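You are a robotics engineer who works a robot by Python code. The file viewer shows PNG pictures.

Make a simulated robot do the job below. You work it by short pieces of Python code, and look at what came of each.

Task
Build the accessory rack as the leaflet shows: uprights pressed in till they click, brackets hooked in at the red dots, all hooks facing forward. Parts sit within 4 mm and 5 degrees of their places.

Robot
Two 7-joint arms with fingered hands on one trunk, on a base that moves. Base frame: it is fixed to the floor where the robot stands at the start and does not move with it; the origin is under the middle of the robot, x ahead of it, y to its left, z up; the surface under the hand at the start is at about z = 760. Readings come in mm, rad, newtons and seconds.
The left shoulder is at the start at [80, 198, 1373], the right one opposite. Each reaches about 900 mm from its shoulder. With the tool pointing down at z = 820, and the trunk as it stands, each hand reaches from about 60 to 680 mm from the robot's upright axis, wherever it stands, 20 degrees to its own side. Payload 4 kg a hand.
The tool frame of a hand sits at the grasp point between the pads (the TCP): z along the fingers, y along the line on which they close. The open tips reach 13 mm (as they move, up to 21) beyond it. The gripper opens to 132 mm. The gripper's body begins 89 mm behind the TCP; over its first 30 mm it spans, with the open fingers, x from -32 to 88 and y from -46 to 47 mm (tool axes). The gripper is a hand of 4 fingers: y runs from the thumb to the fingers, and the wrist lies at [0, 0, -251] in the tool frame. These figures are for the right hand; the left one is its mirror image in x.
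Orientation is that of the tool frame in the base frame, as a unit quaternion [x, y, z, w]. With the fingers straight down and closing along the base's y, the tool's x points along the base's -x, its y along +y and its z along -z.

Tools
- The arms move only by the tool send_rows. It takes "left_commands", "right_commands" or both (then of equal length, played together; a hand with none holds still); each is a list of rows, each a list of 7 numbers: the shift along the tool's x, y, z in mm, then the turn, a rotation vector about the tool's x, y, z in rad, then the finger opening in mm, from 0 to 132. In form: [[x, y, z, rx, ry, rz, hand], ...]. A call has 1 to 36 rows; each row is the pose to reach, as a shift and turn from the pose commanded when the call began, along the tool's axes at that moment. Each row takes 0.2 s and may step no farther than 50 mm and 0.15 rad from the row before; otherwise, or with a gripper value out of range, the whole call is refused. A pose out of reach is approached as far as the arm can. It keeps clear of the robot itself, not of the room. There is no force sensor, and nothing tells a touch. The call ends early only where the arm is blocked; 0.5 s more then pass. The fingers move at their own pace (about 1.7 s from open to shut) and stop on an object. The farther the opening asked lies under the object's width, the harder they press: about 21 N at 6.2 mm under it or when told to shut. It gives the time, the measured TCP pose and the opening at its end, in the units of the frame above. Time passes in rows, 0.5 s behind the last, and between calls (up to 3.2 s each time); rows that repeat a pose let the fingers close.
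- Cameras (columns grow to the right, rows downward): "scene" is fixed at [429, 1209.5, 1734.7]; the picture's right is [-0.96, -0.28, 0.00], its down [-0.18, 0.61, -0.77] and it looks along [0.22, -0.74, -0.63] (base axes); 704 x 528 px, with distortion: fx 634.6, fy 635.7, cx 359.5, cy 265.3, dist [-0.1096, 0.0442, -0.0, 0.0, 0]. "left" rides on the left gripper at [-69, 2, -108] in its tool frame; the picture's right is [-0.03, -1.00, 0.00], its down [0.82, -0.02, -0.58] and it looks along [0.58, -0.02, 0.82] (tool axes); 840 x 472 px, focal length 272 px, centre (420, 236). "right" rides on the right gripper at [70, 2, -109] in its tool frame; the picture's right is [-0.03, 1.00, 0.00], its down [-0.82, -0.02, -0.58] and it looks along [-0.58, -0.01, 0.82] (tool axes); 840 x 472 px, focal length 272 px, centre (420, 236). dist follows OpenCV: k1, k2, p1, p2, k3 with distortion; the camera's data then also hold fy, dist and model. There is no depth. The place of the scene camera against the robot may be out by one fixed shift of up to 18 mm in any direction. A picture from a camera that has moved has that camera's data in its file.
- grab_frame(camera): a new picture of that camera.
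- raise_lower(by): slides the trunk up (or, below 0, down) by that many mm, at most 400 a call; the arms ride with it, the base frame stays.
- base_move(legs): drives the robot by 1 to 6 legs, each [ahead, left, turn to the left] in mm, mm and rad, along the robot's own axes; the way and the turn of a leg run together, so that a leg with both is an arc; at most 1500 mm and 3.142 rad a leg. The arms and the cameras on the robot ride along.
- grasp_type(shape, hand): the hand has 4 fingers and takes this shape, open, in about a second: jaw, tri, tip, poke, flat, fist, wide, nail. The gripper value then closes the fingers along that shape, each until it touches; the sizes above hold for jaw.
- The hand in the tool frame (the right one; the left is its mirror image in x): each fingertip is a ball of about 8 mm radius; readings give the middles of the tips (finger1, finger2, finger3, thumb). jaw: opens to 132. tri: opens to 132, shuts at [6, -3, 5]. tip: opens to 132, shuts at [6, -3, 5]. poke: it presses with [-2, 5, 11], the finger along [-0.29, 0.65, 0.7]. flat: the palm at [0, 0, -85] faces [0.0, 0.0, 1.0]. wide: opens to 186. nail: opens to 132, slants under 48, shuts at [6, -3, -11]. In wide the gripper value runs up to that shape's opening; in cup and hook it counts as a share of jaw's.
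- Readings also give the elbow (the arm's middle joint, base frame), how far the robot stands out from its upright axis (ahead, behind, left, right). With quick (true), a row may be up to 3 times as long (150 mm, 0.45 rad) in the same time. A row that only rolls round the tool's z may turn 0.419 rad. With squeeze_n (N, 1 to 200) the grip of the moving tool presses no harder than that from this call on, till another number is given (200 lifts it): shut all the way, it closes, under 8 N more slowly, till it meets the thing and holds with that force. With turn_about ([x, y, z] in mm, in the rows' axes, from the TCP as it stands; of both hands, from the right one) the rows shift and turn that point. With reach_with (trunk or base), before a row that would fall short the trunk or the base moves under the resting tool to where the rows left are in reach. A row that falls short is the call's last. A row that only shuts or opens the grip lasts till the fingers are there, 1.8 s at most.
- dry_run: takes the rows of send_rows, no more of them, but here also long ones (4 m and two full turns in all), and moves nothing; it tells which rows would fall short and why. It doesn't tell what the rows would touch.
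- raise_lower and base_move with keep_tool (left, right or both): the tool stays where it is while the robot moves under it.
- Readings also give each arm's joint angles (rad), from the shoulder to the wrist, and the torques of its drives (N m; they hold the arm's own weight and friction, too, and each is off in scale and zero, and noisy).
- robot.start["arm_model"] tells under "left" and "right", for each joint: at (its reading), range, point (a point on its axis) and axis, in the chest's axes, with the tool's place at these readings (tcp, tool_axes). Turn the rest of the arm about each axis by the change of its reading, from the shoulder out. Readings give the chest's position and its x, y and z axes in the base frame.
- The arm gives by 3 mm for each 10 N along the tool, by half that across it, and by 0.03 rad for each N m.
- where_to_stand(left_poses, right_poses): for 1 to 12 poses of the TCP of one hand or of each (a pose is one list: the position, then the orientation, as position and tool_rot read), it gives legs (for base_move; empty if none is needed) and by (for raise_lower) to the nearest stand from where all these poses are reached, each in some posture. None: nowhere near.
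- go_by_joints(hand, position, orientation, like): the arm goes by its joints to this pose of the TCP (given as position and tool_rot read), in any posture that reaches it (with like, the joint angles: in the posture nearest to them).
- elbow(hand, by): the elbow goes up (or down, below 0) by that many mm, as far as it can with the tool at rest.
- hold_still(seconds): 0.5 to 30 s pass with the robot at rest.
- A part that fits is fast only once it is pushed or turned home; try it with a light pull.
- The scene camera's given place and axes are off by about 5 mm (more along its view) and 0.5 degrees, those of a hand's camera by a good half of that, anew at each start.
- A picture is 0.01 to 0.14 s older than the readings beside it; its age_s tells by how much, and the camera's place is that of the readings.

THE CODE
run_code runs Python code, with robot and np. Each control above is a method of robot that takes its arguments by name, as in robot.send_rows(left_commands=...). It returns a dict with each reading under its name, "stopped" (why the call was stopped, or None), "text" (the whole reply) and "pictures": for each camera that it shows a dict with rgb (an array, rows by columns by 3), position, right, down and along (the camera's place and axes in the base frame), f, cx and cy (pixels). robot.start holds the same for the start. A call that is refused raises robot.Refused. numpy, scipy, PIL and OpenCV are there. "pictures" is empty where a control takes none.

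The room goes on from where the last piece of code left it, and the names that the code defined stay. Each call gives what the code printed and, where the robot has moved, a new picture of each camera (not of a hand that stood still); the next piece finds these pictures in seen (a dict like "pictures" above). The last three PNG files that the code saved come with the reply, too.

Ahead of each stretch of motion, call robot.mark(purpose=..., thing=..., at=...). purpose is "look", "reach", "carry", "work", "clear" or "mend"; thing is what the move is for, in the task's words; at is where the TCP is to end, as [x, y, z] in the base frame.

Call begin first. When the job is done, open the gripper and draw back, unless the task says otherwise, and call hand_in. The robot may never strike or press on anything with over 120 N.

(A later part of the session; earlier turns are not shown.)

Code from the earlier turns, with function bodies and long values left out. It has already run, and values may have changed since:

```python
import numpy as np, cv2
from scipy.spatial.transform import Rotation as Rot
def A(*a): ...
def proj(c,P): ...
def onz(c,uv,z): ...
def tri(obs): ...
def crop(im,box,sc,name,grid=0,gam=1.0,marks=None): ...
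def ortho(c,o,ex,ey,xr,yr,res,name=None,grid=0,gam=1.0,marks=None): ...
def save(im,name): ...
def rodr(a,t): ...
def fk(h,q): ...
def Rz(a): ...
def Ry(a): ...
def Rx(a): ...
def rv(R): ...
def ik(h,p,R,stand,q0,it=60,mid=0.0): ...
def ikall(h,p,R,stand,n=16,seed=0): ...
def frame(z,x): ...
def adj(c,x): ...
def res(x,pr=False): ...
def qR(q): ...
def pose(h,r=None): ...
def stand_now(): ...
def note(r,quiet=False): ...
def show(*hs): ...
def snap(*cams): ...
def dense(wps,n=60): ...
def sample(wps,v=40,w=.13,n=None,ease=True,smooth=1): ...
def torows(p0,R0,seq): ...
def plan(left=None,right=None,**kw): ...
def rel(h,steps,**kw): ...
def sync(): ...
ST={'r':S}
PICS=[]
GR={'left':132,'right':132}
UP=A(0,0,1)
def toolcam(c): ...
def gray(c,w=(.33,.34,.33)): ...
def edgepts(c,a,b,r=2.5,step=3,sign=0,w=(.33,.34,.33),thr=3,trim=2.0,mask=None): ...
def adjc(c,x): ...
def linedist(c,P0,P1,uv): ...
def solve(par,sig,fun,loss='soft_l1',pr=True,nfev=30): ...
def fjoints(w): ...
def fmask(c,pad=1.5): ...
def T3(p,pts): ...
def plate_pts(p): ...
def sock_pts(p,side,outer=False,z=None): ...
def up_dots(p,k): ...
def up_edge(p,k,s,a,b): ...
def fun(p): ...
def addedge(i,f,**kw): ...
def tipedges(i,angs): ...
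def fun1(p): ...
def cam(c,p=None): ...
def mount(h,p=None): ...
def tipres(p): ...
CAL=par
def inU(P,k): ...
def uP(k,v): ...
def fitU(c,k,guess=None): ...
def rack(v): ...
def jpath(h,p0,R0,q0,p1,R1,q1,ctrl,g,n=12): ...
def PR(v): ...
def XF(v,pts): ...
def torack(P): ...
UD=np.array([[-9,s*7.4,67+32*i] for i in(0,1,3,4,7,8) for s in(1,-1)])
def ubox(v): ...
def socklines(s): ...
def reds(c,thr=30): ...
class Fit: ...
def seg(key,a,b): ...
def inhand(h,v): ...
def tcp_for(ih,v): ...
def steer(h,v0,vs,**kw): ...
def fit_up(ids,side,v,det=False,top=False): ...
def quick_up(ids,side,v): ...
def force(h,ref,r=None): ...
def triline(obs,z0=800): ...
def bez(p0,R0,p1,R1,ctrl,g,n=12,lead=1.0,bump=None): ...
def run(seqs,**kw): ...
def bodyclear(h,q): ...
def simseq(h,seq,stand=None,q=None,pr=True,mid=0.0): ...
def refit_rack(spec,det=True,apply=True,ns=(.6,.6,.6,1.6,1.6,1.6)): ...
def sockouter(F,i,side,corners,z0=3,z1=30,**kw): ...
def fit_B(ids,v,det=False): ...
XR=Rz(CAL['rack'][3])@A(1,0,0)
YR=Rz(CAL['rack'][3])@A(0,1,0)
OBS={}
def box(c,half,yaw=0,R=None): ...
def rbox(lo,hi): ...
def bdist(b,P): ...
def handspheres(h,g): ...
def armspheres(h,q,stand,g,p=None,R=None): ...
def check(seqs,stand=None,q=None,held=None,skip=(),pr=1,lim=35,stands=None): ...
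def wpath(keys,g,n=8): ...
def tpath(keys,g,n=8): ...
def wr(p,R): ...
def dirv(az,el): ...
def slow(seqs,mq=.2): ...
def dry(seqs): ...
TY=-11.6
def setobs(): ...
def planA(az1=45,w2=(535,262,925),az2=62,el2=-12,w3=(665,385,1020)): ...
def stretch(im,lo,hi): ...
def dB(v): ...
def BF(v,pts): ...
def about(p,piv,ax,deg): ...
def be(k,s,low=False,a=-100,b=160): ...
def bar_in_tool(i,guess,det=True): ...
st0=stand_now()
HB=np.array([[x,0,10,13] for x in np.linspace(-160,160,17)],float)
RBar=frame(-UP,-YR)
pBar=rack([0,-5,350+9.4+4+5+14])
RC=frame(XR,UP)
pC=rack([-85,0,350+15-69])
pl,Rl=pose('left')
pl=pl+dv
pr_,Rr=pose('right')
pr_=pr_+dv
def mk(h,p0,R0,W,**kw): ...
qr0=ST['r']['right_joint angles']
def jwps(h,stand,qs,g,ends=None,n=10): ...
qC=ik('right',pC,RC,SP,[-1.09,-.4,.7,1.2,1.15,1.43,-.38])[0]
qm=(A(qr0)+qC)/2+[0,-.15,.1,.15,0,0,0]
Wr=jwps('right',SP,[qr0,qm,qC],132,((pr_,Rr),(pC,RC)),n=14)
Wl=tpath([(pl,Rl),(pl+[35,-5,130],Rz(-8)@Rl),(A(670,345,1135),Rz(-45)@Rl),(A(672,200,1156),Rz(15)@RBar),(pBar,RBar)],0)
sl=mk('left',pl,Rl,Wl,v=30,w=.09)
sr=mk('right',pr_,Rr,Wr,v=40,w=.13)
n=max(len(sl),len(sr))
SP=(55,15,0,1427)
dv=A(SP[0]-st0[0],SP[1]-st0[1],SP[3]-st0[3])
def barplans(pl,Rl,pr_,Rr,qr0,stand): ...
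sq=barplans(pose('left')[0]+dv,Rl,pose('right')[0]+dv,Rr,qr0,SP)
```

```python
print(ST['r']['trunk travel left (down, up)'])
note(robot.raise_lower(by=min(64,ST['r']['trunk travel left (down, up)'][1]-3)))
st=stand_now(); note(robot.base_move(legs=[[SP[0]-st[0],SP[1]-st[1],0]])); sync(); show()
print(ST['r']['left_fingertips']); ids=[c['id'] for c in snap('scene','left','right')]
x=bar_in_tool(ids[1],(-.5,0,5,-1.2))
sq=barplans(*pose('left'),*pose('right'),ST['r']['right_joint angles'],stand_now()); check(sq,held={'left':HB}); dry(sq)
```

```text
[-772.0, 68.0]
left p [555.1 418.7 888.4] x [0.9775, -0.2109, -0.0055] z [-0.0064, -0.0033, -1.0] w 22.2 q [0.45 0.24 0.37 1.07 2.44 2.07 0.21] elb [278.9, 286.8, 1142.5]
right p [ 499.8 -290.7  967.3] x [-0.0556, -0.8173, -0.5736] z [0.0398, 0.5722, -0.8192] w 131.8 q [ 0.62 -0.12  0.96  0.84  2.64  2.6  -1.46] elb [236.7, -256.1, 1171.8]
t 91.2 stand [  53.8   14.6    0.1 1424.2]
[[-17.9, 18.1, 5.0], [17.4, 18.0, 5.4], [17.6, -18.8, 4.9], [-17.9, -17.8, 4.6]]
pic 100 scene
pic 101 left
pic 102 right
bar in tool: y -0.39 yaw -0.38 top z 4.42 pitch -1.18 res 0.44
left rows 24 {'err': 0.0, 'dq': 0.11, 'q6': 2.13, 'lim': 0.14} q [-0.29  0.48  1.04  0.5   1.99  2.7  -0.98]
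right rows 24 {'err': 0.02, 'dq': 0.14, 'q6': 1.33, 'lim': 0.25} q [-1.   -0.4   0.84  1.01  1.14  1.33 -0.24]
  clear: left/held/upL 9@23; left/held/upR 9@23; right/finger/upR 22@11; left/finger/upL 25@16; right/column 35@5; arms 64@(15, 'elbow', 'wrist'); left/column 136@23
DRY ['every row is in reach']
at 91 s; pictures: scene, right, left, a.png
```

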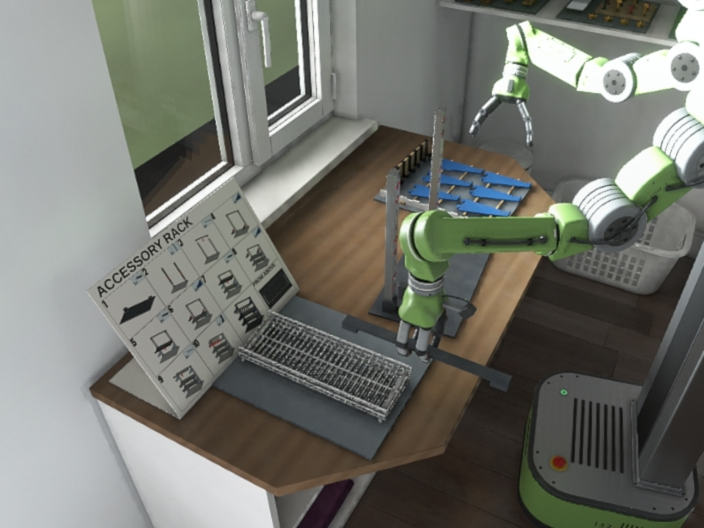

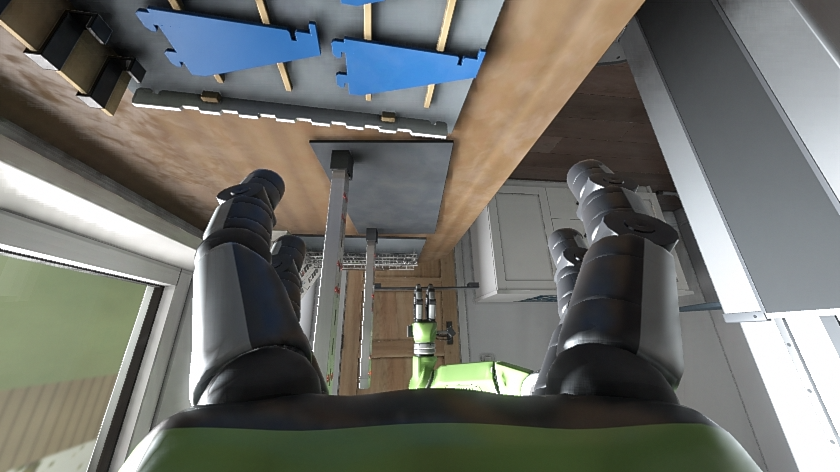

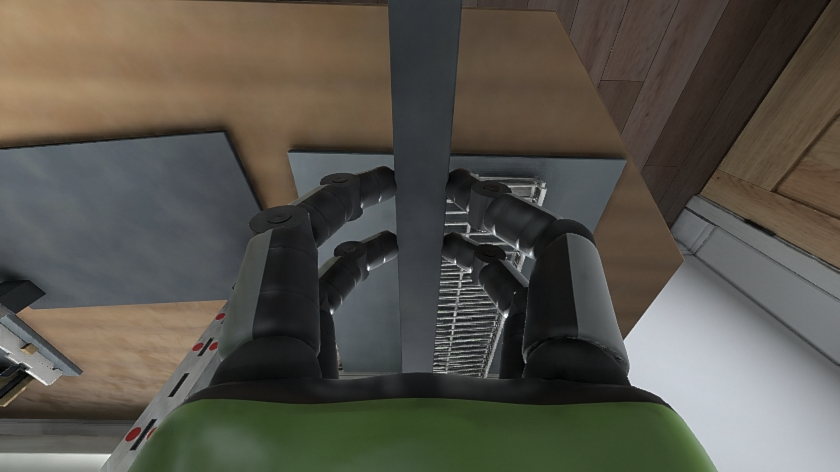

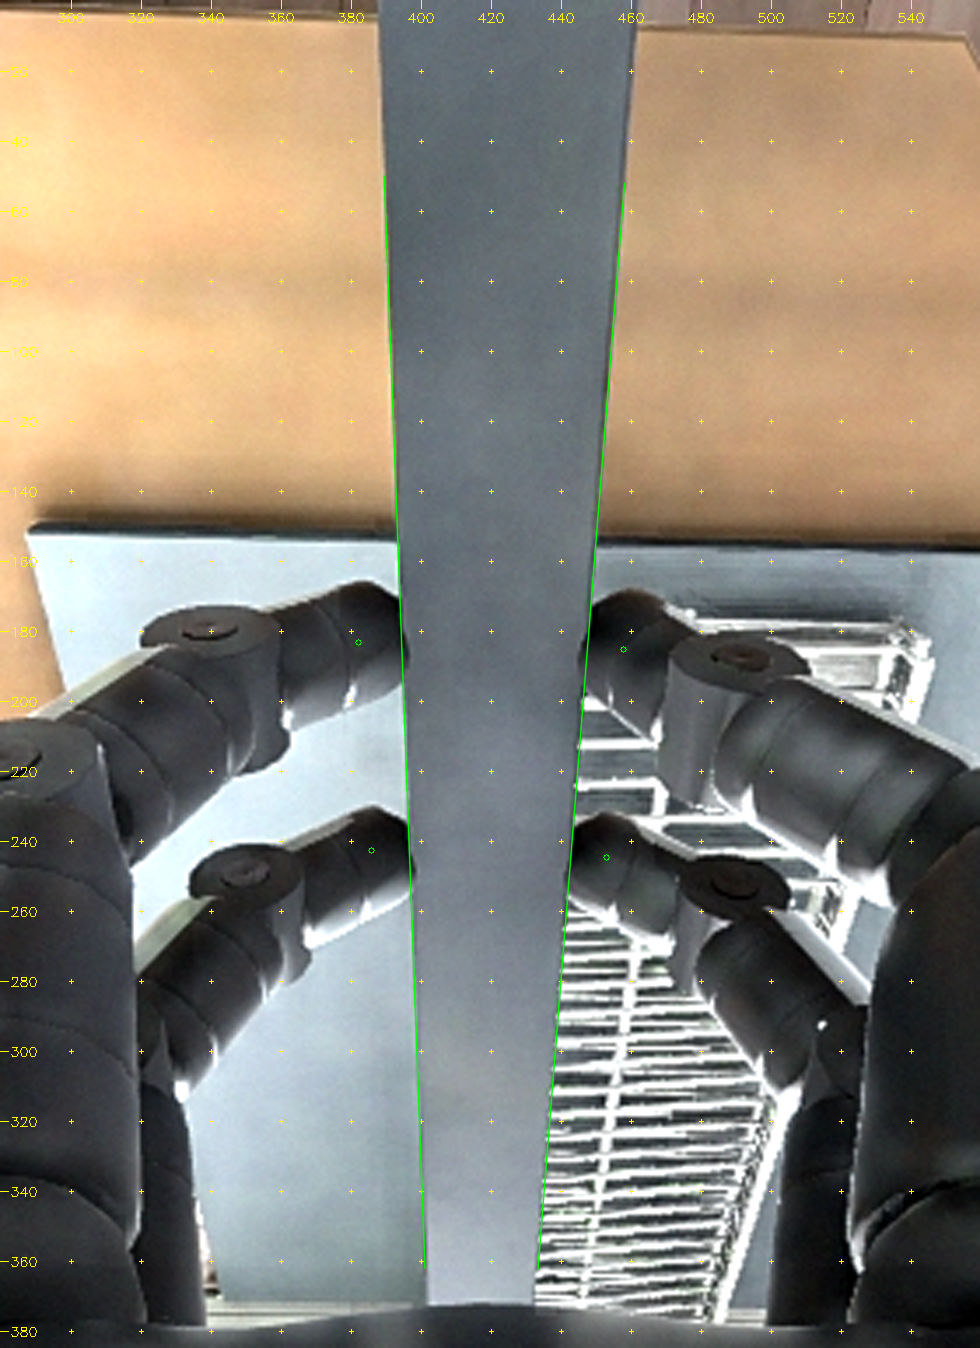

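```python
import inspect, os
fs=sorted(f for f in os.listdir('.') if f.endswith('.py'))
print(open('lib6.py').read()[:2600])
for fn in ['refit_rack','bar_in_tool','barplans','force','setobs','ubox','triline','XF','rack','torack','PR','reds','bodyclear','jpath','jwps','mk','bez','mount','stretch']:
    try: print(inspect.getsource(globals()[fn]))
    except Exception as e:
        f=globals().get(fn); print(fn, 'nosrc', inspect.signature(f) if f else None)
print({k:v for k,v in CAL.items()}); print(list(OBS)); print(UD)
show()
```

```text
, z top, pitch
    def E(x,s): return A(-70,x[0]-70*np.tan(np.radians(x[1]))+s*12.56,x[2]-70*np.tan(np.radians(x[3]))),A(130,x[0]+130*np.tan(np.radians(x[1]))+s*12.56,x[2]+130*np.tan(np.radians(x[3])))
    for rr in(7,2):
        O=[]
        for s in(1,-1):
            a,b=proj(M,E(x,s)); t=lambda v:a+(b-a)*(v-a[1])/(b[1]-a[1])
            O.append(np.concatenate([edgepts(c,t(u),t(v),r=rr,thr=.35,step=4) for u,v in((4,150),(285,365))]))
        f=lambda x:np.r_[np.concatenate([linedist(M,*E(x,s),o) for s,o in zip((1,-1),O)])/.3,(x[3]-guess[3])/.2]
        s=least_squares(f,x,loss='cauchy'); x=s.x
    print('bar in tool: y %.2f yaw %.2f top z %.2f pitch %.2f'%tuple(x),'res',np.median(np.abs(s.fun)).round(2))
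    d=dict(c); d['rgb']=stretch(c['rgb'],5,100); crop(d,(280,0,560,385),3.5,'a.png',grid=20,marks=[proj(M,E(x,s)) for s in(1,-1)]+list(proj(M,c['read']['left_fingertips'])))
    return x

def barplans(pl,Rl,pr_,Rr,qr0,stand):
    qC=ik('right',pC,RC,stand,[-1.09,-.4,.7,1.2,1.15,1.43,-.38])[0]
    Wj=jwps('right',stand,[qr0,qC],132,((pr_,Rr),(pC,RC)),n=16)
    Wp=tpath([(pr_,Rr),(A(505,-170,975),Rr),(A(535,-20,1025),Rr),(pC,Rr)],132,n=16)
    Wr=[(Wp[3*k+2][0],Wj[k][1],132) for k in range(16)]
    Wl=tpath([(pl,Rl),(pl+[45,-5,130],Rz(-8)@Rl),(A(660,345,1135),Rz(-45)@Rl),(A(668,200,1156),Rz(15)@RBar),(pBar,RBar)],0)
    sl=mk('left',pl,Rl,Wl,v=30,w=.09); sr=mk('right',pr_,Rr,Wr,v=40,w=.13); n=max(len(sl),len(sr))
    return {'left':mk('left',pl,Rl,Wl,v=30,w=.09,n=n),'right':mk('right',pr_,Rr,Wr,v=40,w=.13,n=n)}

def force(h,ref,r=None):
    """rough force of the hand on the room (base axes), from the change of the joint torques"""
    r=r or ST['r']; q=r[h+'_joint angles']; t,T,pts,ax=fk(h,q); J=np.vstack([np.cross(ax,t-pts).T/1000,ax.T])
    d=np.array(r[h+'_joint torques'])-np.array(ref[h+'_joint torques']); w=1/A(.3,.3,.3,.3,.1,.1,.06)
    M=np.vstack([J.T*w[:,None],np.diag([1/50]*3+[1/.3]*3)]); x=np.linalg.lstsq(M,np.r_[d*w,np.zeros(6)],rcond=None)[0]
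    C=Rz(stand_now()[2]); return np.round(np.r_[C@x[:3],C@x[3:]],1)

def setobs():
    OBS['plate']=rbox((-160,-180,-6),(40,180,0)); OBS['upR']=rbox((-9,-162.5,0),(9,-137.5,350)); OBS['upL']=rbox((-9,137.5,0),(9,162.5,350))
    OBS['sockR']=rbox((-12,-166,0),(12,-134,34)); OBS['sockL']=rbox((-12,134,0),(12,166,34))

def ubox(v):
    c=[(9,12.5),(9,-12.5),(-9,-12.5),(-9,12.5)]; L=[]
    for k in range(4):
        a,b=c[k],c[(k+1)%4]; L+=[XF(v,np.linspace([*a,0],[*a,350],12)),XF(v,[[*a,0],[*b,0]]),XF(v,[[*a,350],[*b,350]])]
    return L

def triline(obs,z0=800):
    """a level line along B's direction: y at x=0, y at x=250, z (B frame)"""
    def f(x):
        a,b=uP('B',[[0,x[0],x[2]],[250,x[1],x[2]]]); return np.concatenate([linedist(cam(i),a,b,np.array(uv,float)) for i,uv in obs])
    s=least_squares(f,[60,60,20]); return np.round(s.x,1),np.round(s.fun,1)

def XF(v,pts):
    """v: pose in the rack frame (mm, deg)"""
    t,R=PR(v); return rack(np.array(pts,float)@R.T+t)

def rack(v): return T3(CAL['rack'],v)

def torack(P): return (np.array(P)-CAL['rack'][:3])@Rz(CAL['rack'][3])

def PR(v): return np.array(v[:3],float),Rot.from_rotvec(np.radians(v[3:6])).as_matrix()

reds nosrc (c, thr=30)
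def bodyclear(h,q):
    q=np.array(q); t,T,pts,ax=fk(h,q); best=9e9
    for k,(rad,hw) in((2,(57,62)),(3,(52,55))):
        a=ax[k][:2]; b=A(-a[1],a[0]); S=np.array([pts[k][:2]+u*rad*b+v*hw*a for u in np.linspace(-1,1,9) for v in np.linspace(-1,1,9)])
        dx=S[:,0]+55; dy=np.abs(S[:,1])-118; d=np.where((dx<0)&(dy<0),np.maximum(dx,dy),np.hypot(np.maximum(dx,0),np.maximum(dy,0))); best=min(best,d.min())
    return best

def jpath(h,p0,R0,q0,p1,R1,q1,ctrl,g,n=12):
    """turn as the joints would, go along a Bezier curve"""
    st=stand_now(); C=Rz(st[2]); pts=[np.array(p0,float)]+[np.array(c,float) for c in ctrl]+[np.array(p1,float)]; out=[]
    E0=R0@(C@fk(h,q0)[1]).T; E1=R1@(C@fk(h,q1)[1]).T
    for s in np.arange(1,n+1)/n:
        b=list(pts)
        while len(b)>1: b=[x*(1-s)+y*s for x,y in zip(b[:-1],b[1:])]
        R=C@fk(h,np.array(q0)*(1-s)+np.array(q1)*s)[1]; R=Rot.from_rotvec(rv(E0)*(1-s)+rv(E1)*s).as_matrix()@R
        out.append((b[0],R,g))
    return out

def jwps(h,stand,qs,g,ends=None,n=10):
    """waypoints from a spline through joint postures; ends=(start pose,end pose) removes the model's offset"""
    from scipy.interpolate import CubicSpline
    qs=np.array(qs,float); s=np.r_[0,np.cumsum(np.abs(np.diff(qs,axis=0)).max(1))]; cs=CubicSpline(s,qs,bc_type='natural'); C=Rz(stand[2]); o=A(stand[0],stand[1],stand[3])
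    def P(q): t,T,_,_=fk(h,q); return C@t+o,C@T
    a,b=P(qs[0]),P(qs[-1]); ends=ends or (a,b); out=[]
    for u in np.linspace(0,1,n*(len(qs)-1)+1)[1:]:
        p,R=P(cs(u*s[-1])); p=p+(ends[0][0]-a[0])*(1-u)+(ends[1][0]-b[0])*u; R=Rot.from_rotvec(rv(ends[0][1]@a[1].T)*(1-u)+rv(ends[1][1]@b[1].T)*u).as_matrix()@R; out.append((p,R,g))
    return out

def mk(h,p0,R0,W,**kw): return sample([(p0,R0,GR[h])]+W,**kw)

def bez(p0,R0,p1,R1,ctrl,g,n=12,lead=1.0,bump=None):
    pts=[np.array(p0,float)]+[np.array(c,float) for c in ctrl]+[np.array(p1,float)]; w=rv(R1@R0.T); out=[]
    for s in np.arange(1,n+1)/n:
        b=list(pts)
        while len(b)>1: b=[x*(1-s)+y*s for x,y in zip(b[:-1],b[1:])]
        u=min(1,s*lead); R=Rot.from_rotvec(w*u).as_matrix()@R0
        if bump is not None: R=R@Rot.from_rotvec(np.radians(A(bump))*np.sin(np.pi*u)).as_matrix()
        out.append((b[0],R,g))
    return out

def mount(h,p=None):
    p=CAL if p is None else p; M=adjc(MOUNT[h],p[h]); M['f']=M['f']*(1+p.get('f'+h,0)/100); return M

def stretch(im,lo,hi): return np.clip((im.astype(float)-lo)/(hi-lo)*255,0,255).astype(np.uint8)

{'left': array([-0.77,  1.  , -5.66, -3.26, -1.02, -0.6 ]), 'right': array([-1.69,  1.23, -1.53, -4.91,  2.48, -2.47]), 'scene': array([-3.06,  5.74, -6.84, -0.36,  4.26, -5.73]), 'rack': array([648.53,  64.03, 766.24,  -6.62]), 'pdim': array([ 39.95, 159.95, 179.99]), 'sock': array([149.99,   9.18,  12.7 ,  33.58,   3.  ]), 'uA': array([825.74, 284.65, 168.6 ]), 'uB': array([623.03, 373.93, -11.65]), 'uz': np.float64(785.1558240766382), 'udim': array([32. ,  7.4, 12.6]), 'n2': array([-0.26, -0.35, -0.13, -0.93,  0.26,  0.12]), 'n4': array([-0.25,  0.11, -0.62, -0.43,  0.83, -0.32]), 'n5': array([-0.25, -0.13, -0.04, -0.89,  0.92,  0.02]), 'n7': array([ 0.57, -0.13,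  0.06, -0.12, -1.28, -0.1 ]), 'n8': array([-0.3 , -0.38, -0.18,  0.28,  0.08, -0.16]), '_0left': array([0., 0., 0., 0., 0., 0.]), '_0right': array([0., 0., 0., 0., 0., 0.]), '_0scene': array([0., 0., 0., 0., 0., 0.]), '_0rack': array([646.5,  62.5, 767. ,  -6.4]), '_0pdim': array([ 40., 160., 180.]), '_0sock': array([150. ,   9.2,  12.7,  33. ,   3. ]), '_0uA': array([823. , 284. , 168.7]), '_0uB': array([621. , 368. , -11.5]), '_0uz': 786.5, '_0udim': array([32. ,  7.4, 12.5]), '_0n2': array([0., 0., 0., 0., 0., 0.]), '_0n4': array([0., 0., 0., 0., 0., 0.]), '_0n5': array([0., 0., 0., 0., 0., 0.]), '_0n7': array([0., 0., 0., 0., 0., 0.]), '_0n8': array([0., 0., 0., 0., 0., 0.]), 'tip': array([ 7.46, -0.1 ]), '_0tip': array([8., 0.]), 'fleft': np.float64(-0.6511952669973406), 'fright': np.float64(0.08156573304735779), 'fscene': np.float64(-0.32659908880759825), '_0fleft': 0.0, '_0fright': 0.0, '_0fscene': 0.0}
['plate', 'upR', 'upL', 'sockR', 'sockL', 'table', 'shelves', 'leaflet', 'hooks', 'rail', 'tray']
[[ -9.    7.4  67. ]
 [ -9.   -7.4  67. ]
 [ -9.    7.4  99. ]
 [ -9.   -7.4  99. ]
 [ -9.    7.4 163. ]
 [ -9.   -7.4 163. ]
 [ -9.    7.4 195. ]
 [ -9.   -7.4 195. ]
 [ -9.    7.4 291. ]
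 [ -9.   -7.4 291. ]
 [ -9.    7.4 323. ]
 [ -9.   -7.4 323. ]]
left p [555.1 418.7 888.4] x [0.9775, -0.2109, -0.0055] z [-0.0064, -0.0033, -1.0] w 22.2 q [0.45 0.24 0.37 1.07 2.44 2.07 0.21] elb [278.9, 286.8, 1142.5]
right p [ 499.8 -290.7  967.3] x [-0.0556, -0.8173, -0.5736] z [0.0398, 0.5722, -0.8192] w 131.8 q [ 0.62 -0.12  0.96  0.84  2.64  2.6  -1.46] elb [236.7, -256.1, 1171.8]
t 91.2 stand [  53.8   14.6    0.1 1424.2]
at 91 s; pictures: none, as the robot has not moved
```

View /tmp

```text
4.0K	/tmp
```

```python
s=open('lib5.py').read()+'\n####\n'+open('lib6.py').read()
print(s[:3600])
save(np.vstack([PICS[101]['rgb'],PICS[102]['rgb']]),'a.png'); save(cv2.resize(PICS[100]['rgb'],None,fx=1.6,fy=1.6),'b.png')
print(len(sq['left']),len(sq['right']), pBar, RBar, pC, RC)
```

```text
####

BR=(-1,0,1)
            def f(p,k=k): P=sock_pts(p,s
24 24 [ 647.96   59.06 1148.64] [[-0.12 -0.99 -0.  ]
 [-0.99  0.12 -0.  ]
 [ 0.    0.   -1.  ]] [ 564.1    73.82 1062.24] [[ 0.   -0.12  0.99]
 [ 0.   -0.99 -0.12]
 [ 1.    0.    0.  ]]
at 91 s; pictures: a.png, b.png
```

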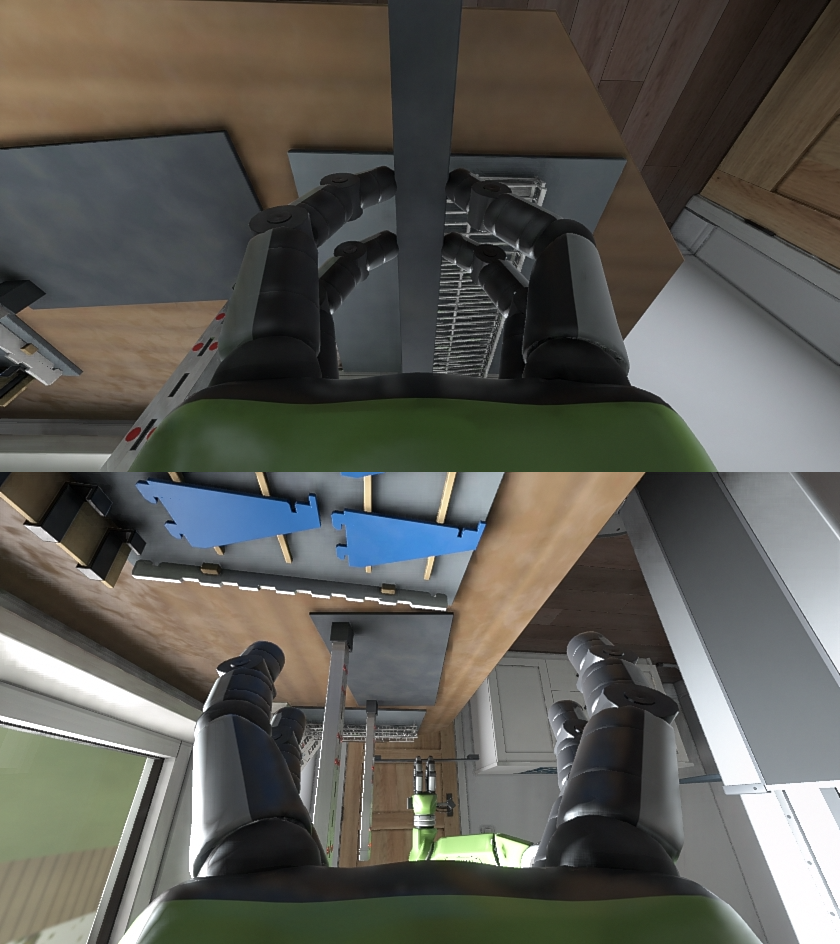

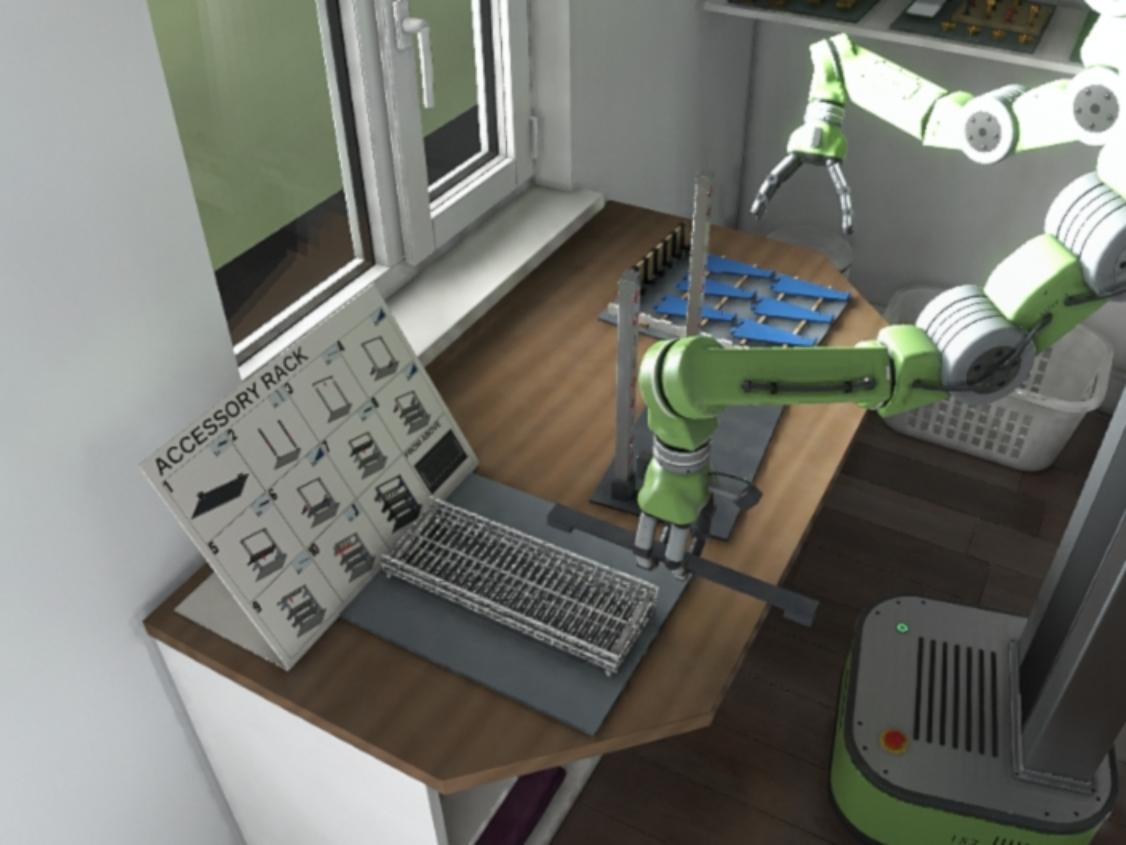

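```python
Q,info,W=check(sq,held={'left':HB})
robot.mark(purpose='carry',thing='top bar',at=[float(v) for v in pBar])
r=run(sq,squeeze_n=7); show()
cs=snap('scene','left','right')
```

```text
left rows 24 {'err': 0.0, 'dq': 0.11, 'q6': 2.13, 'lim': 0.14} q [-0.29  0.48  1.04  0.5   1.99  2.7  -0.98]
right rows 24 {'err': 0.02, 'dq': 0.14, 'q6': 1.33, 'lim': 0.25} q [-1.   -0.4   0.84  1.01  1.14  1.33 -0.24]
  clear: left/held/upL 9@23; left/held/upR 9@23; right/finger/upR 22@11; left/finger/upL 25@16; right/column 35@5; arms 64@(15, 'elbow', 'wrist'); left/column 136@23
left err [ 1.14  0.44 -1.94] rot deg [ 0.22 -0.42 -0.03] w 21.5
right err [-0.9   0.78 -1.24] rot deg [0.18 0.31 0.46] w 131.8
left p [ 649.1   59.5 1146.7] x [-0.1157, -0.9933, -0.0046] z [0.0073, 0.0038, -1.0] w 21.5 q [-0.3   0.46  1.05  0.49  2.02  2.67 -0.94] elb [364.8, 144.0, 1304.6]
right p [ 563.2   74.6 1061. ] x [0.0055, -0.0031, 1.0] z [0.9942, -0.1073, -0.0058] w 131.8 q [-1.   -0.39  0.81  1.04  1.15  1.32 -0.25] elb [152.0, -149.3, 1134.5]
t 97.1 stand [  55.2   15.8    0.1 1426.6]
pic 103 scene
pic 104 left
pic 105 right
at 97 s; pictures: scene, right, left
```

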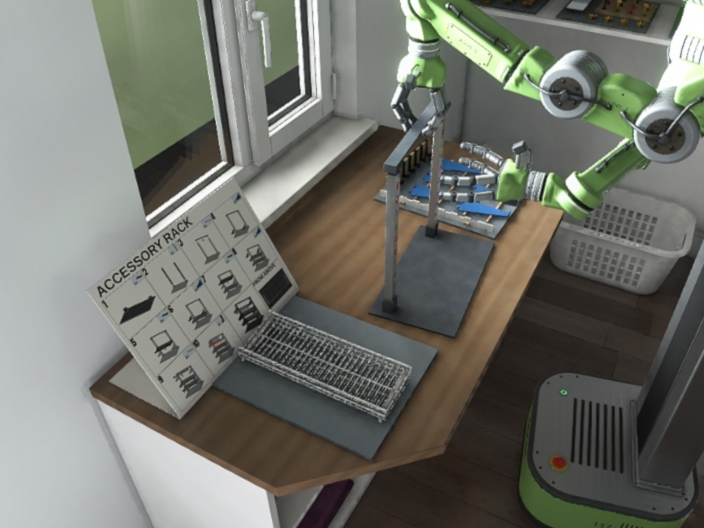

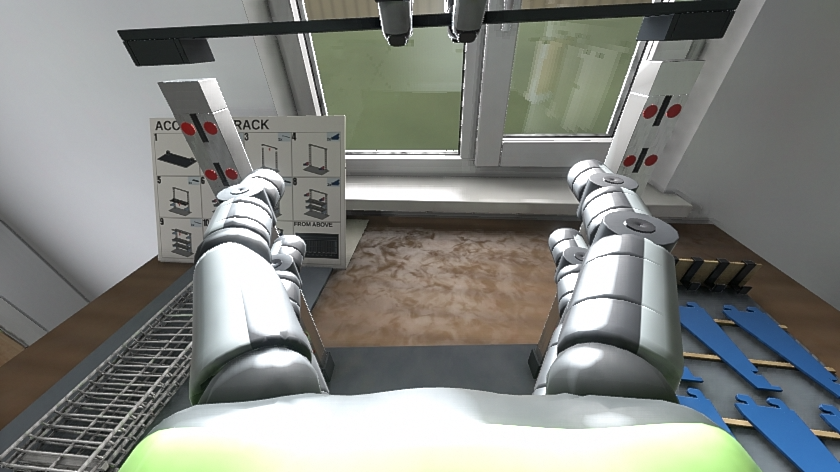

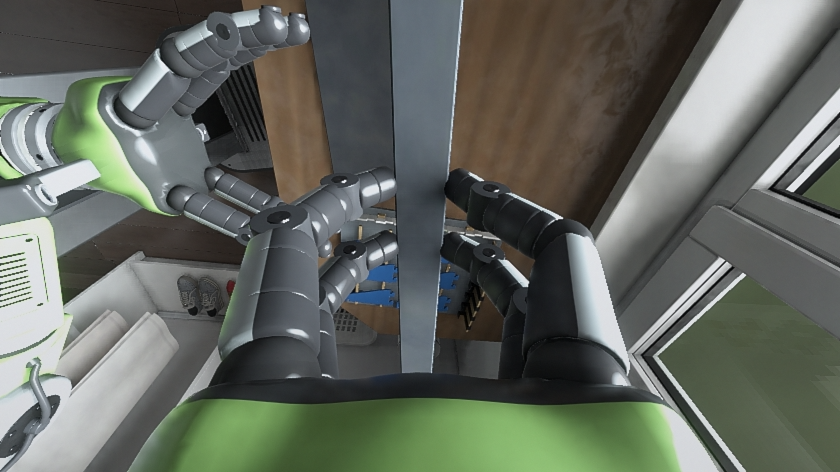

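```python
c=cam(105)
UL=A(0,150,0,0,0,0);UR=A(0,-150,0,0,0,0)
mk_=[proj(c,l) for l in ubox(UL)+ubox(UR)]
a=crop(c,(110,10,250,150),6,None,grid=10,gam=.6); b=crop(c,(610,0,750,140),6,None,grid=10,gam=.6)
save(np.hstack([a,b]),'a.png')
a=crop(c,(110,10,250,150),6,None,gam=.6,marks=mk_); b=crop(c,(610,0,750,140),6,None,gam=.6,marks=mk_)
save(np.hstack([a,b]),'b.png')
c=cam(103); crop(c,(370,80,470,200),8,'c.png',grid=10,gam=.7)
bar_in_tool(104,[-.4,-.4,4.7,-1.2]) if 0 else None
```

```text
at 97 s; pictures: a.png, b.png, c.png
```

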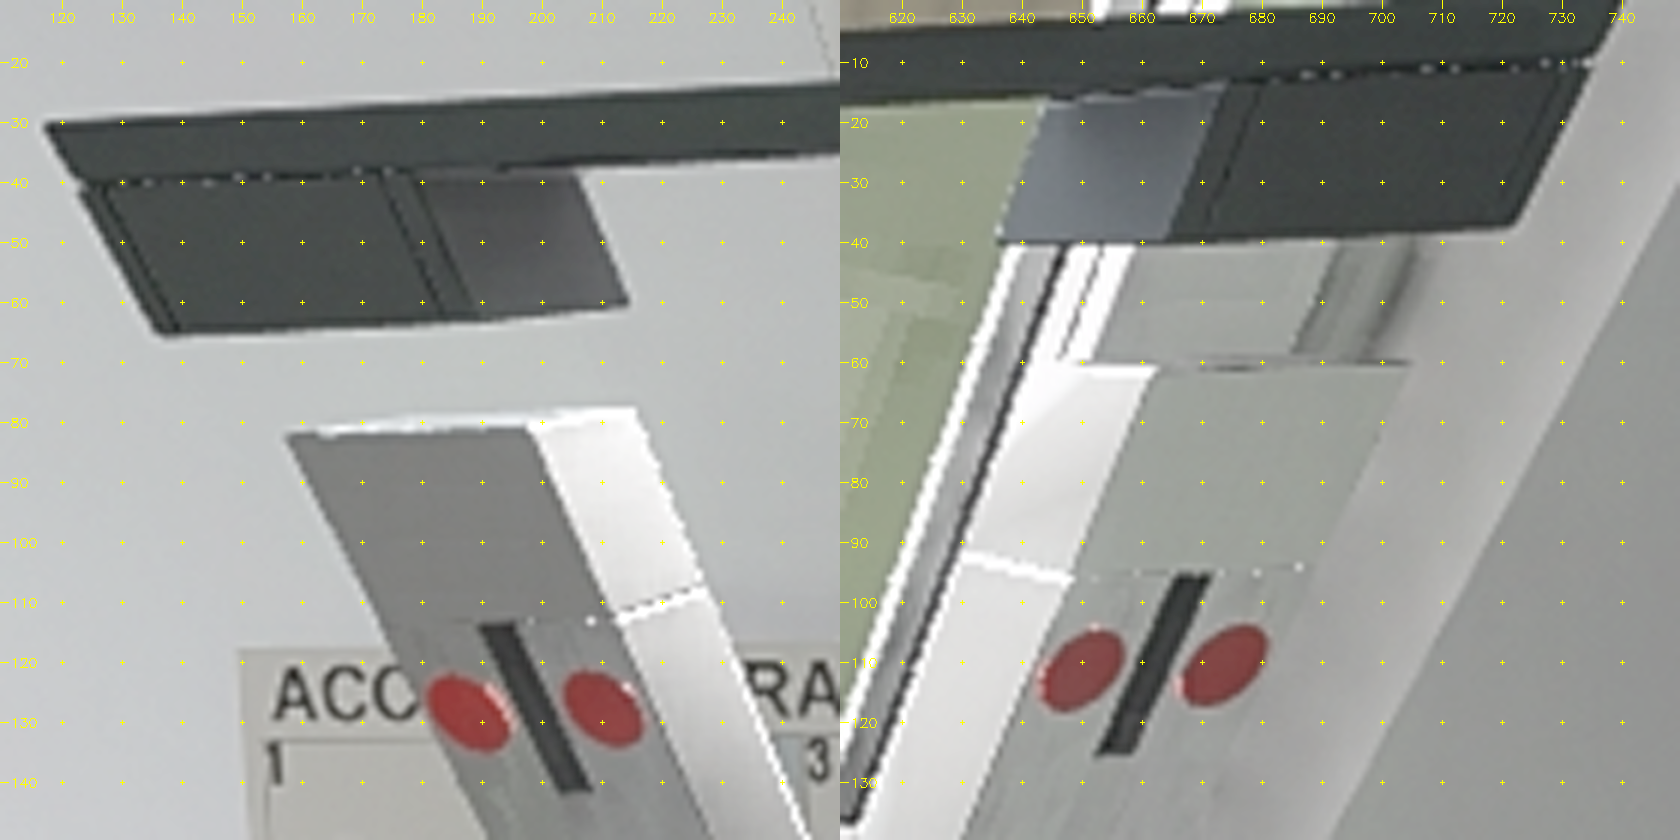

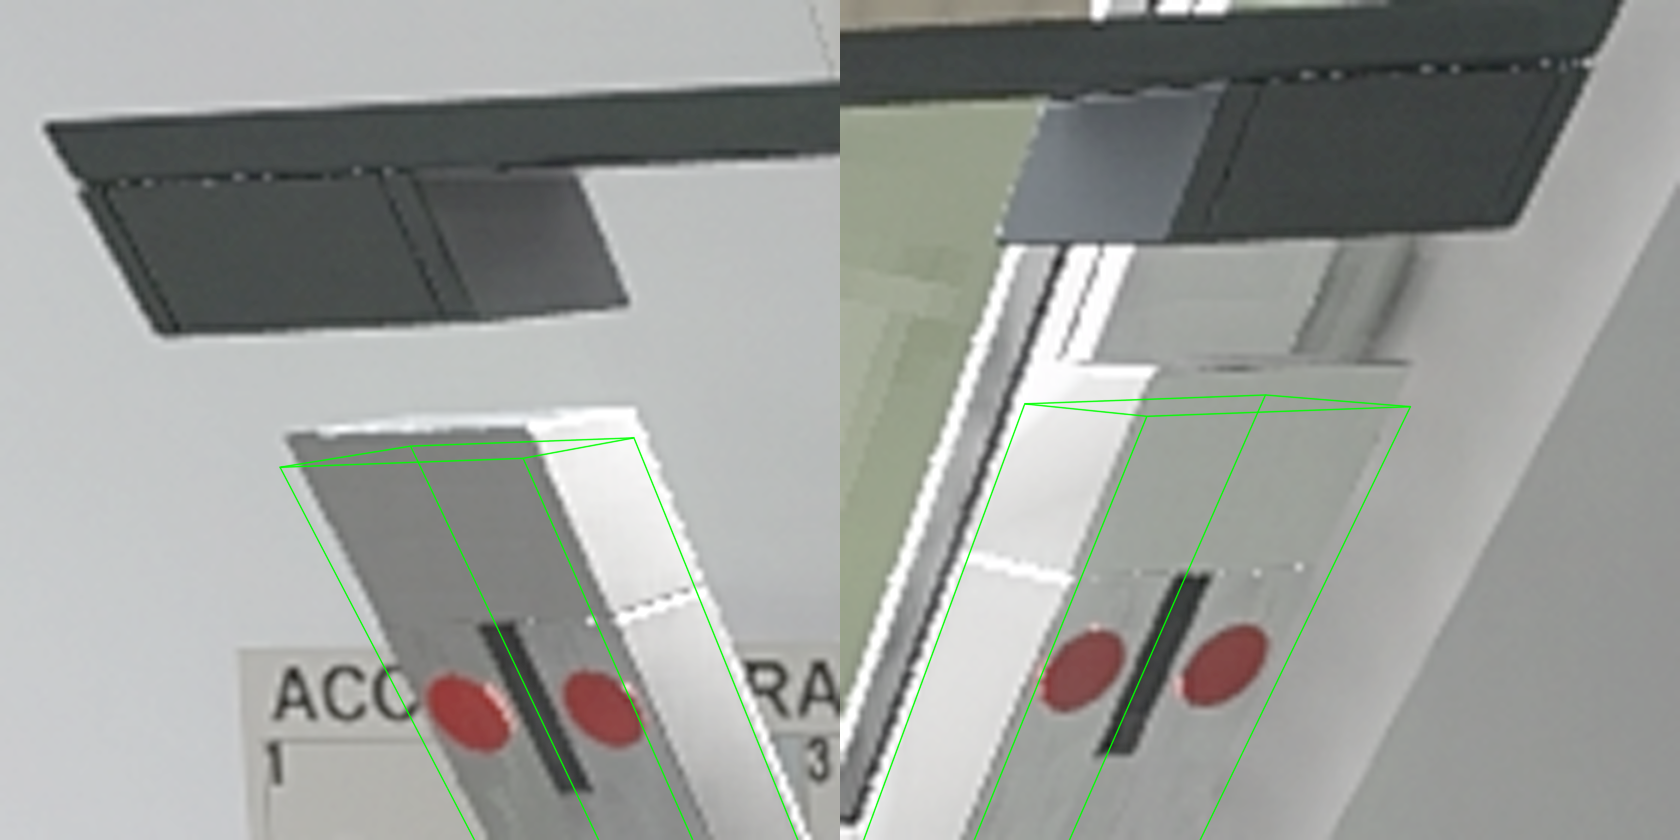

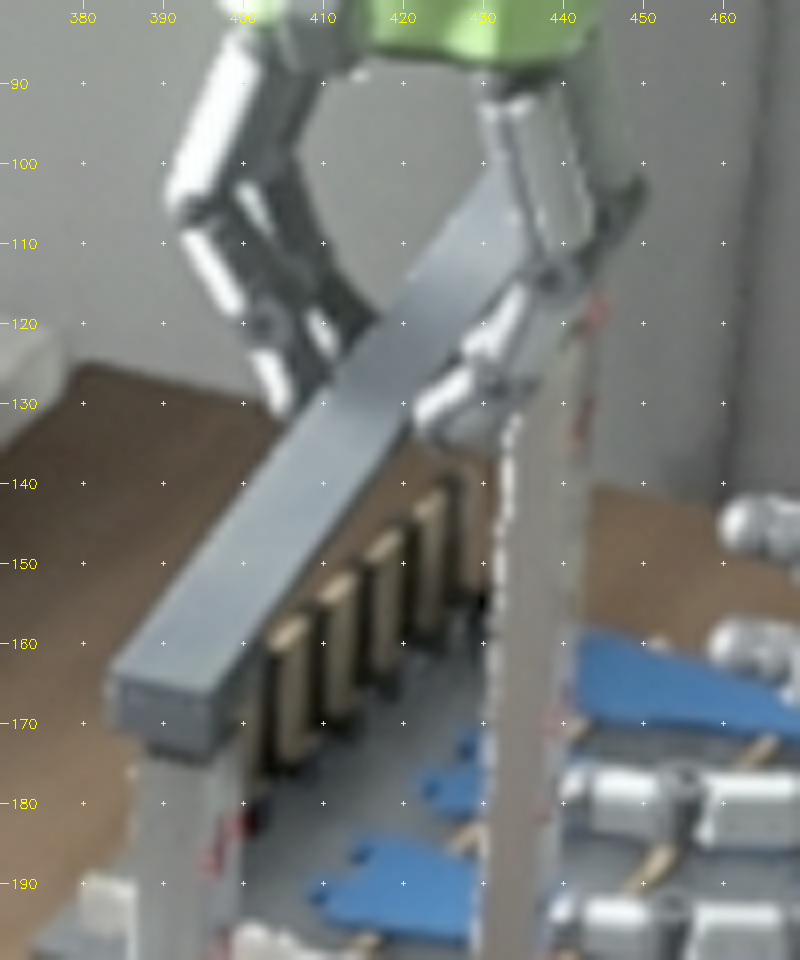

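```python
def upv(p,s): l=p['lL' if s>0 else 'lR']; return A(0,150*s,0,l[0],l[1],0)
def upP(p,s,pts):
    t,R=PR(upv(p,s)); return T3(p['rack'],np.array(pts,float)@R.T+t)
def barP(p,pts):
    t,R=PR(p['bar']); return T3(p['rack'],np.array(pts,float)@R.T+t)
def fitbar(iR,iS,iL,bar0,prev=None,pr=True,topvis=True):
    par=dict(bar=A(bar0),bd=A(165.5,12.56,4.3,11.5,134.5),H=353.,lL=A(0,0),lR=A(0,0),rack=CAL['rack'].copy(),fright=0.)
    sig=dict(bar=A(5,5,5,3,3,3),bd=A(1,.1,1,2,1),H=3,lL=.4,lR=.4,rack=A(1,1,.01,.2))
    if prev is not None:
        for k in('bd','H','lL','lR','rack'): par[k]=prev[k]
        sig.update(bd=.03,H=.05,lL=.1,lR=.1,rack=A(.5,.5,.01,.1))
    F=Fit([i for i in(iR,iS,iL) if i is not None],par,sig,ns=(1,1,1,4,4,4))
    return F
F=fitbar(105,103,104,[0,0,380,0,0,0])
def bp(sy,kind,sx,lev):
    def f(p):
        d=p['bd']; return barP(p,[sx*d[1],sy*(d[0] if kind=='o' else d[4]),-[0,d[2],d[2]+d[3]][lev]])
    return f
def up_(s,sx,sy,z=None): return lambda p: upP(p,s,[9*sx,12.5*sy*s,p['H'] if z is None else z])
for f,uv in [(bp(1,'o',-1,0),(117,30.2)),(bp(1,'o',-1,1),(122.3,40)),(bp(1,'o',-1,2),(135.7,65.6)),(bp(1,'i',-1,2),(189.3,62.9)),(bp(1,'i',1,2),(214.4,60.4)),
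   (bp(-1,'o',-1,1),(735,10)),(bp(-1,'o',-1,2),(722,37.2)),(bp(-1,'i',-1,2),(664,39.8)),(bp(-1,'i',1,2),(635.7,40)),
   (up_(1,-1,1),(157.3,82.2)),(up_(1,-1,-1),(197.6,80.9)),(up_(1,1,-1),(215.6,77.5)),(up_(-1,-1,-1),(662.7,60.6)),(up_(-1,-1,1),(704.5,59.8))]: F.pt(105,f,uv,.5)
F.solve(det=True)
for s in(1,-1): print(F.dots(105,lambda p,s=s:upP(p,s,UD),maxd=6))
F.solve(det=True)
```

```text
rack [649.14  63.87 766.24  -6.58] +- [0.92 0.92 0.01 0.19]
   bar [  2.03   0.84 379.    -0.24  -0.46   0.42] +- [1.44 1.3  1.16 0.07 0.5  0.37]
   bd [165.74  12.51   4.42  11.7  134.55] +- [0.77 0.1  0.27 0.19 0.62]
   H 353.03 +- 1.13
   lL [0.06 0.13] +- [0.23 0.29]
   lR [0.26 0.3 ] +- [0.27 0.33]
   n 28 median|r| 0.48 >3: 1
  E []
  P [(105, [-0.3, 0.1]), (105, [-0.0, 0.4]), (105, [0.3, -0.3]), (105, [-0.2, -0.1]), (105, [1.1, -0.1]), (105, [0.1, -0.2]), (105, [-0.3, 0.0]), (105, [0.5, 0.1]), (105, [-0.4, 0.1]), (105, [-0.2, 0.0]), (105, [-0.1, -0.3]), (105, [0.3, 0.2]), (105, [-0.3, 0.5]), (105, [1.6, -0.2])]
  n {105: [-0.1, 0.3, -0.5, 0.6, 1.5, -3.0], 103: [0.0, 0.0, 0.0, 0.0, 0.0, 0.0], 104: [0.0, 0.0, 0.0, 0.0, 0.0, 0.0]}
4
4
   rack [648.6   64.28 766.24  -6.59] +- [0.85 0.84 0.01 0.18]
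   bar [  3.19   0.01 375.93  -0.25  -0.3    0.36] +- [1.27 0.93 0.31 0.06 0.47 0.35]
   bd [165.71  12.51   4.43  11.7  134.53] +- [0.77 0.1  0.27 0.19 0.62]
   H 349.94 +- 0.19
   lL [0.15 0.34] +- [0.15 0.22]
   lR [0.23 0.3 ] +- [0.17 0.22]
   n 44 median|r| 0.44 >3: 0
  E []
  P [(105, [-0.3, 0.1]), (105, [-0.0, 0.4]), (105, [0.3, -0.3]), (105, [-0.3, -0.1]), (105, [1.0, -0.1]), (105, [0.2, -0.2]), (105, [-0.3, 0.0]), (105, [0.5, 0.2]), (105, [-0.4, 0.1]), (105, [-0.7, -0.1]), (105, [-0.5, -0.3]), (105, [-0.1, 0.2]), (105, [-0.9, 0.9]), (105, [1.2, 0.1]), (105, [0.2, 0.1]), (105, [-0.1, -0.1]), (105, [0.3, -0.1]), (105, [-0.0, 0.2]), (105, [0.2, 0.0]), (105, [-0.0, -0.0]), (105, [-0.2, -0.1]), (105, [-0.0, 0.1])]
  n {105: [0.3, 2.0, 1.4, 3.5, 0.5, -3.4], 103: [0.0, 0.0, 0.0, 0.0, 0.0, 0.0], 104: [0.0, 0.0, 0.0, 0.0, 0.0, 0.0]}
at 97 s; pictures: none, as the robot has not moved
```

```python
def pair(f,g): return lambda p:(f(p),g(p))
def bpt(x,y,z): return lambda p: barP(p,[x(p['bd']) if callable(x) else x,y(p['bd']) if callable(y) else y,z(p['bd']) if callable(z) else z])
def baredges(F,i,gap=True):
    for sy in(1,-1):
        F.edge(i,pair(bp(sy,'o',-1,1),bp(sy,'o',-1,2)),r=1.6,thr=2)
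        F.edge(i,pair(bp(sy,'i',1,1),bp(sy,'i',1,2)),r=1.6,thr=2)
        if gap:
            F.edge(i,pair(bp(sy,'o',-1,2),bp(sy,'i',-1,2)),r=1.6,thr=2)
            F.edge(i,pair(bp(sy,'i',-1,2),bp(sy,'i',1,2)),r=1.6,thr=2)
    F.edge(i,pair(bp(1,'o',-1,0),bpt(lambda d:-d[1],60,0)),r=1.6,thr=2)
    F.edge(i,pair(bp(-1,'i',-1,0),bpt(lambda d:-d[1],-60,0)),r=1.6,thr=2)
def upedges(F,i,zlo=290,ztop=None):
    for s in(1,-1):
        for sx,sy in((-1,1),(-1,-1),(1,-1)):
            F.edge(i,pair(up_(s,sx,sy,zlo),up_(s,sx,sy,ztop)),r=1.6,thr=1.5,sd=.3 if (sx,sy)==(-1,1) else .6)
F.P=[x for k,x in enumerate(F.P) if k>=14 or k in(0,)]
baredges(F,105); upedges(F,105)
F.edge(105,pair(up_(1,-1,1),up_(1,-1,-1)),r=1.5)
F.plate(105,[(k,.2,.8) for k in range(4)])
for s in(1,-1):
    F.edge(105,pair(up_(s,1,-1,40),up_(s,1,-1,140)),r=2,thr=1.5,sd=.5)
    for sx,sy in((1,1),(-1,-1) if 0 else (-1,1)):
        F.edge(103,pair(up_(s,sx,sy*s,45),up_(s,sx,sy*s,320 if s>0 else 290)),r=1.2,thr=1.5,sd=.4) if sx>0 else None
    F.edge(103,pair(up_(s,-1,-s,45),up_(s,-1,-s,320 if s>0 else 290)),r=1.2,thr=1.5,sd=.4)
F.plate(103,[0,1,2,3],r=1.8)
for sx in(1,-1):
    F.edge(104,pair(bpt(lambda d,sx=sx:sx*d[1],90,0),bpt(lambda d,sx=sx:sx*d[1],30,0)),r=3,thr=.5)
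    F.edge(104,pair(bpt(lambda d,sx=sx:sx*d[1],-40,0),bpt(lambda d,sx=sx:sx*d[1],-130,0)),r=3,thr=.5)
F.edge(103,pair(bp(1,'o',1,0),bpt(lambda d:d[1],50,0)),r=1.5,thr=1.5,sd=.4)
F.edge(103,pair(bp(1,'o',1,0),bp(1,'o',-1,0)),r=1.5,thr=1.5,sd=.4)
F.solve(det=True)
def allmarks(p):
    L=[]
    for s in(1,-1):
        c4=[(9,12.5),(9,-12.5),(-9,-12.5),(-9,12.5)]
        for k in range(4):
            a,b=c4[k],c4[(k+1)%4]; L+=[upP(p,s,np.linspace([*a,0],[*a,p['H']],12)),upP(p,s,[[*a,p['H']],[*b,p['H']]])]
        for lev in(0,2): L.append(np.array([bp(s,k,sx,lev)(p) for k,sx in(('o',1),('o',-1),('i',-1),('i',1),('o',1))]))
        for k,sx in(('o',1),('o',-1),('i',-1),('i',1)): L.append(np.array([bp(s,k,sx,l)(p) for l in(0,2)]))
    return L
L=allmarks(F.p)
save(np.hstack([F.view(105,(110,10,250,150),6,L,gam=.6),F.view(105,(610,0,750,140),6,L,gam=.6)]),'a.png')
save(np.hstack([F.view(103,(370,80,470,330),4,L),cv2.resize(F.view(104,(300,0,540,400),2.5,L),(600,1000))]),'b.png')
def gaps(p):
    for s in(1,-1):
        u=torack(upP(p,s,[0,0,p['H']])); b=torack(barP(p,[0,s*(p['bd'][0]+p['bd'][4])/2,-p['bd'][2]-p['bd'][3]])); print(s,'top',u,'cap mouth',b,'cap-top',b-u)
gaps(F.p)
```

```text
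rack [648.07  65.33 766.24  -6.59] +- [0.41 0.54 0.01 0.08]
   bar [  3.03  -0.05 376.    -0.29  -0.42   0.11] +- [0.47 0.44 0.16 0.04 0.25 0.14]
   bd [165.11  12.58   4.47  12.18 134.34] +- [0.46 0.08 0.89 0.9  0.33]
   H 349.79 +- 0.14
   lL [0.4  0.33] +- [0.08 0.09]
   lR [0.26 0.35] +- [0.1  0.12]
   n 522 median|r| 0.25 >3: 4
  E [(105, 9, 0.07), (105, 7, -0.05), (105, 17, -0.06), (105, 8, 0.02), (105, 10, 0.03), (105, 8, 0.04), (105, 19, -0.03), (105, 9, 0.0), (105, 36, 0.01), (105, 26, 0.05), (105, 20, -0.09), (105, 19, 0.89), (105, 19, -0.04), (105, 18, 0.02), (105, 21, -0.31), (105, 20, -0.13), (105, 13, 0.08), (105, 30, 0.02), (105, 12, -0.23), (103, 14, -0.0), (103, 20, -0.01), (103, 18, -0.36), (103, 14, 0.26), (103, 17, -0.25), (103, 12, -0.56), (103, 20, -0.15), (103, 18, -0.44), (104, 25, -0.06), (104, 1, -3.99), (104, 6, 0.01), (104, 2, 0.04), (103, 12, -0.04), (103, 4, -0.06)]
  P [(105, [-1.2, -0.4]), (105, [0.2, -0.1]), (105, [0.0, -0.1]), (105, [0.1, 0.0]), (105, [-0.1, 0.4]), (105, [0.1, -0.0]), (105, [-0.2, -0.1]), (105, [-0.3, -0.0]), (105, [-0.2, 0.1])]
  n {105: [-0.2, 2.2, 1.7, 2.6, -0.3, -3.3], 103: [0.0, -0.0, 0.2, 0.1, 0.0, -0.0], 104: [0.2, -0.1, 0.2, 0.4, -2.3, 2.6]}
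1 top [  1.34 148.83 349.78] cap mouth [  2.18 150.84 358.59] cap-top [0.85 2.01 8.82]
-1 top [   1.63 -150.31  349.78] cap mouth [   2.9  -148.61  360.11] cap-top [ 1.27  1.7  10.34]
at 97 s; pictures: a.png, b.png
```

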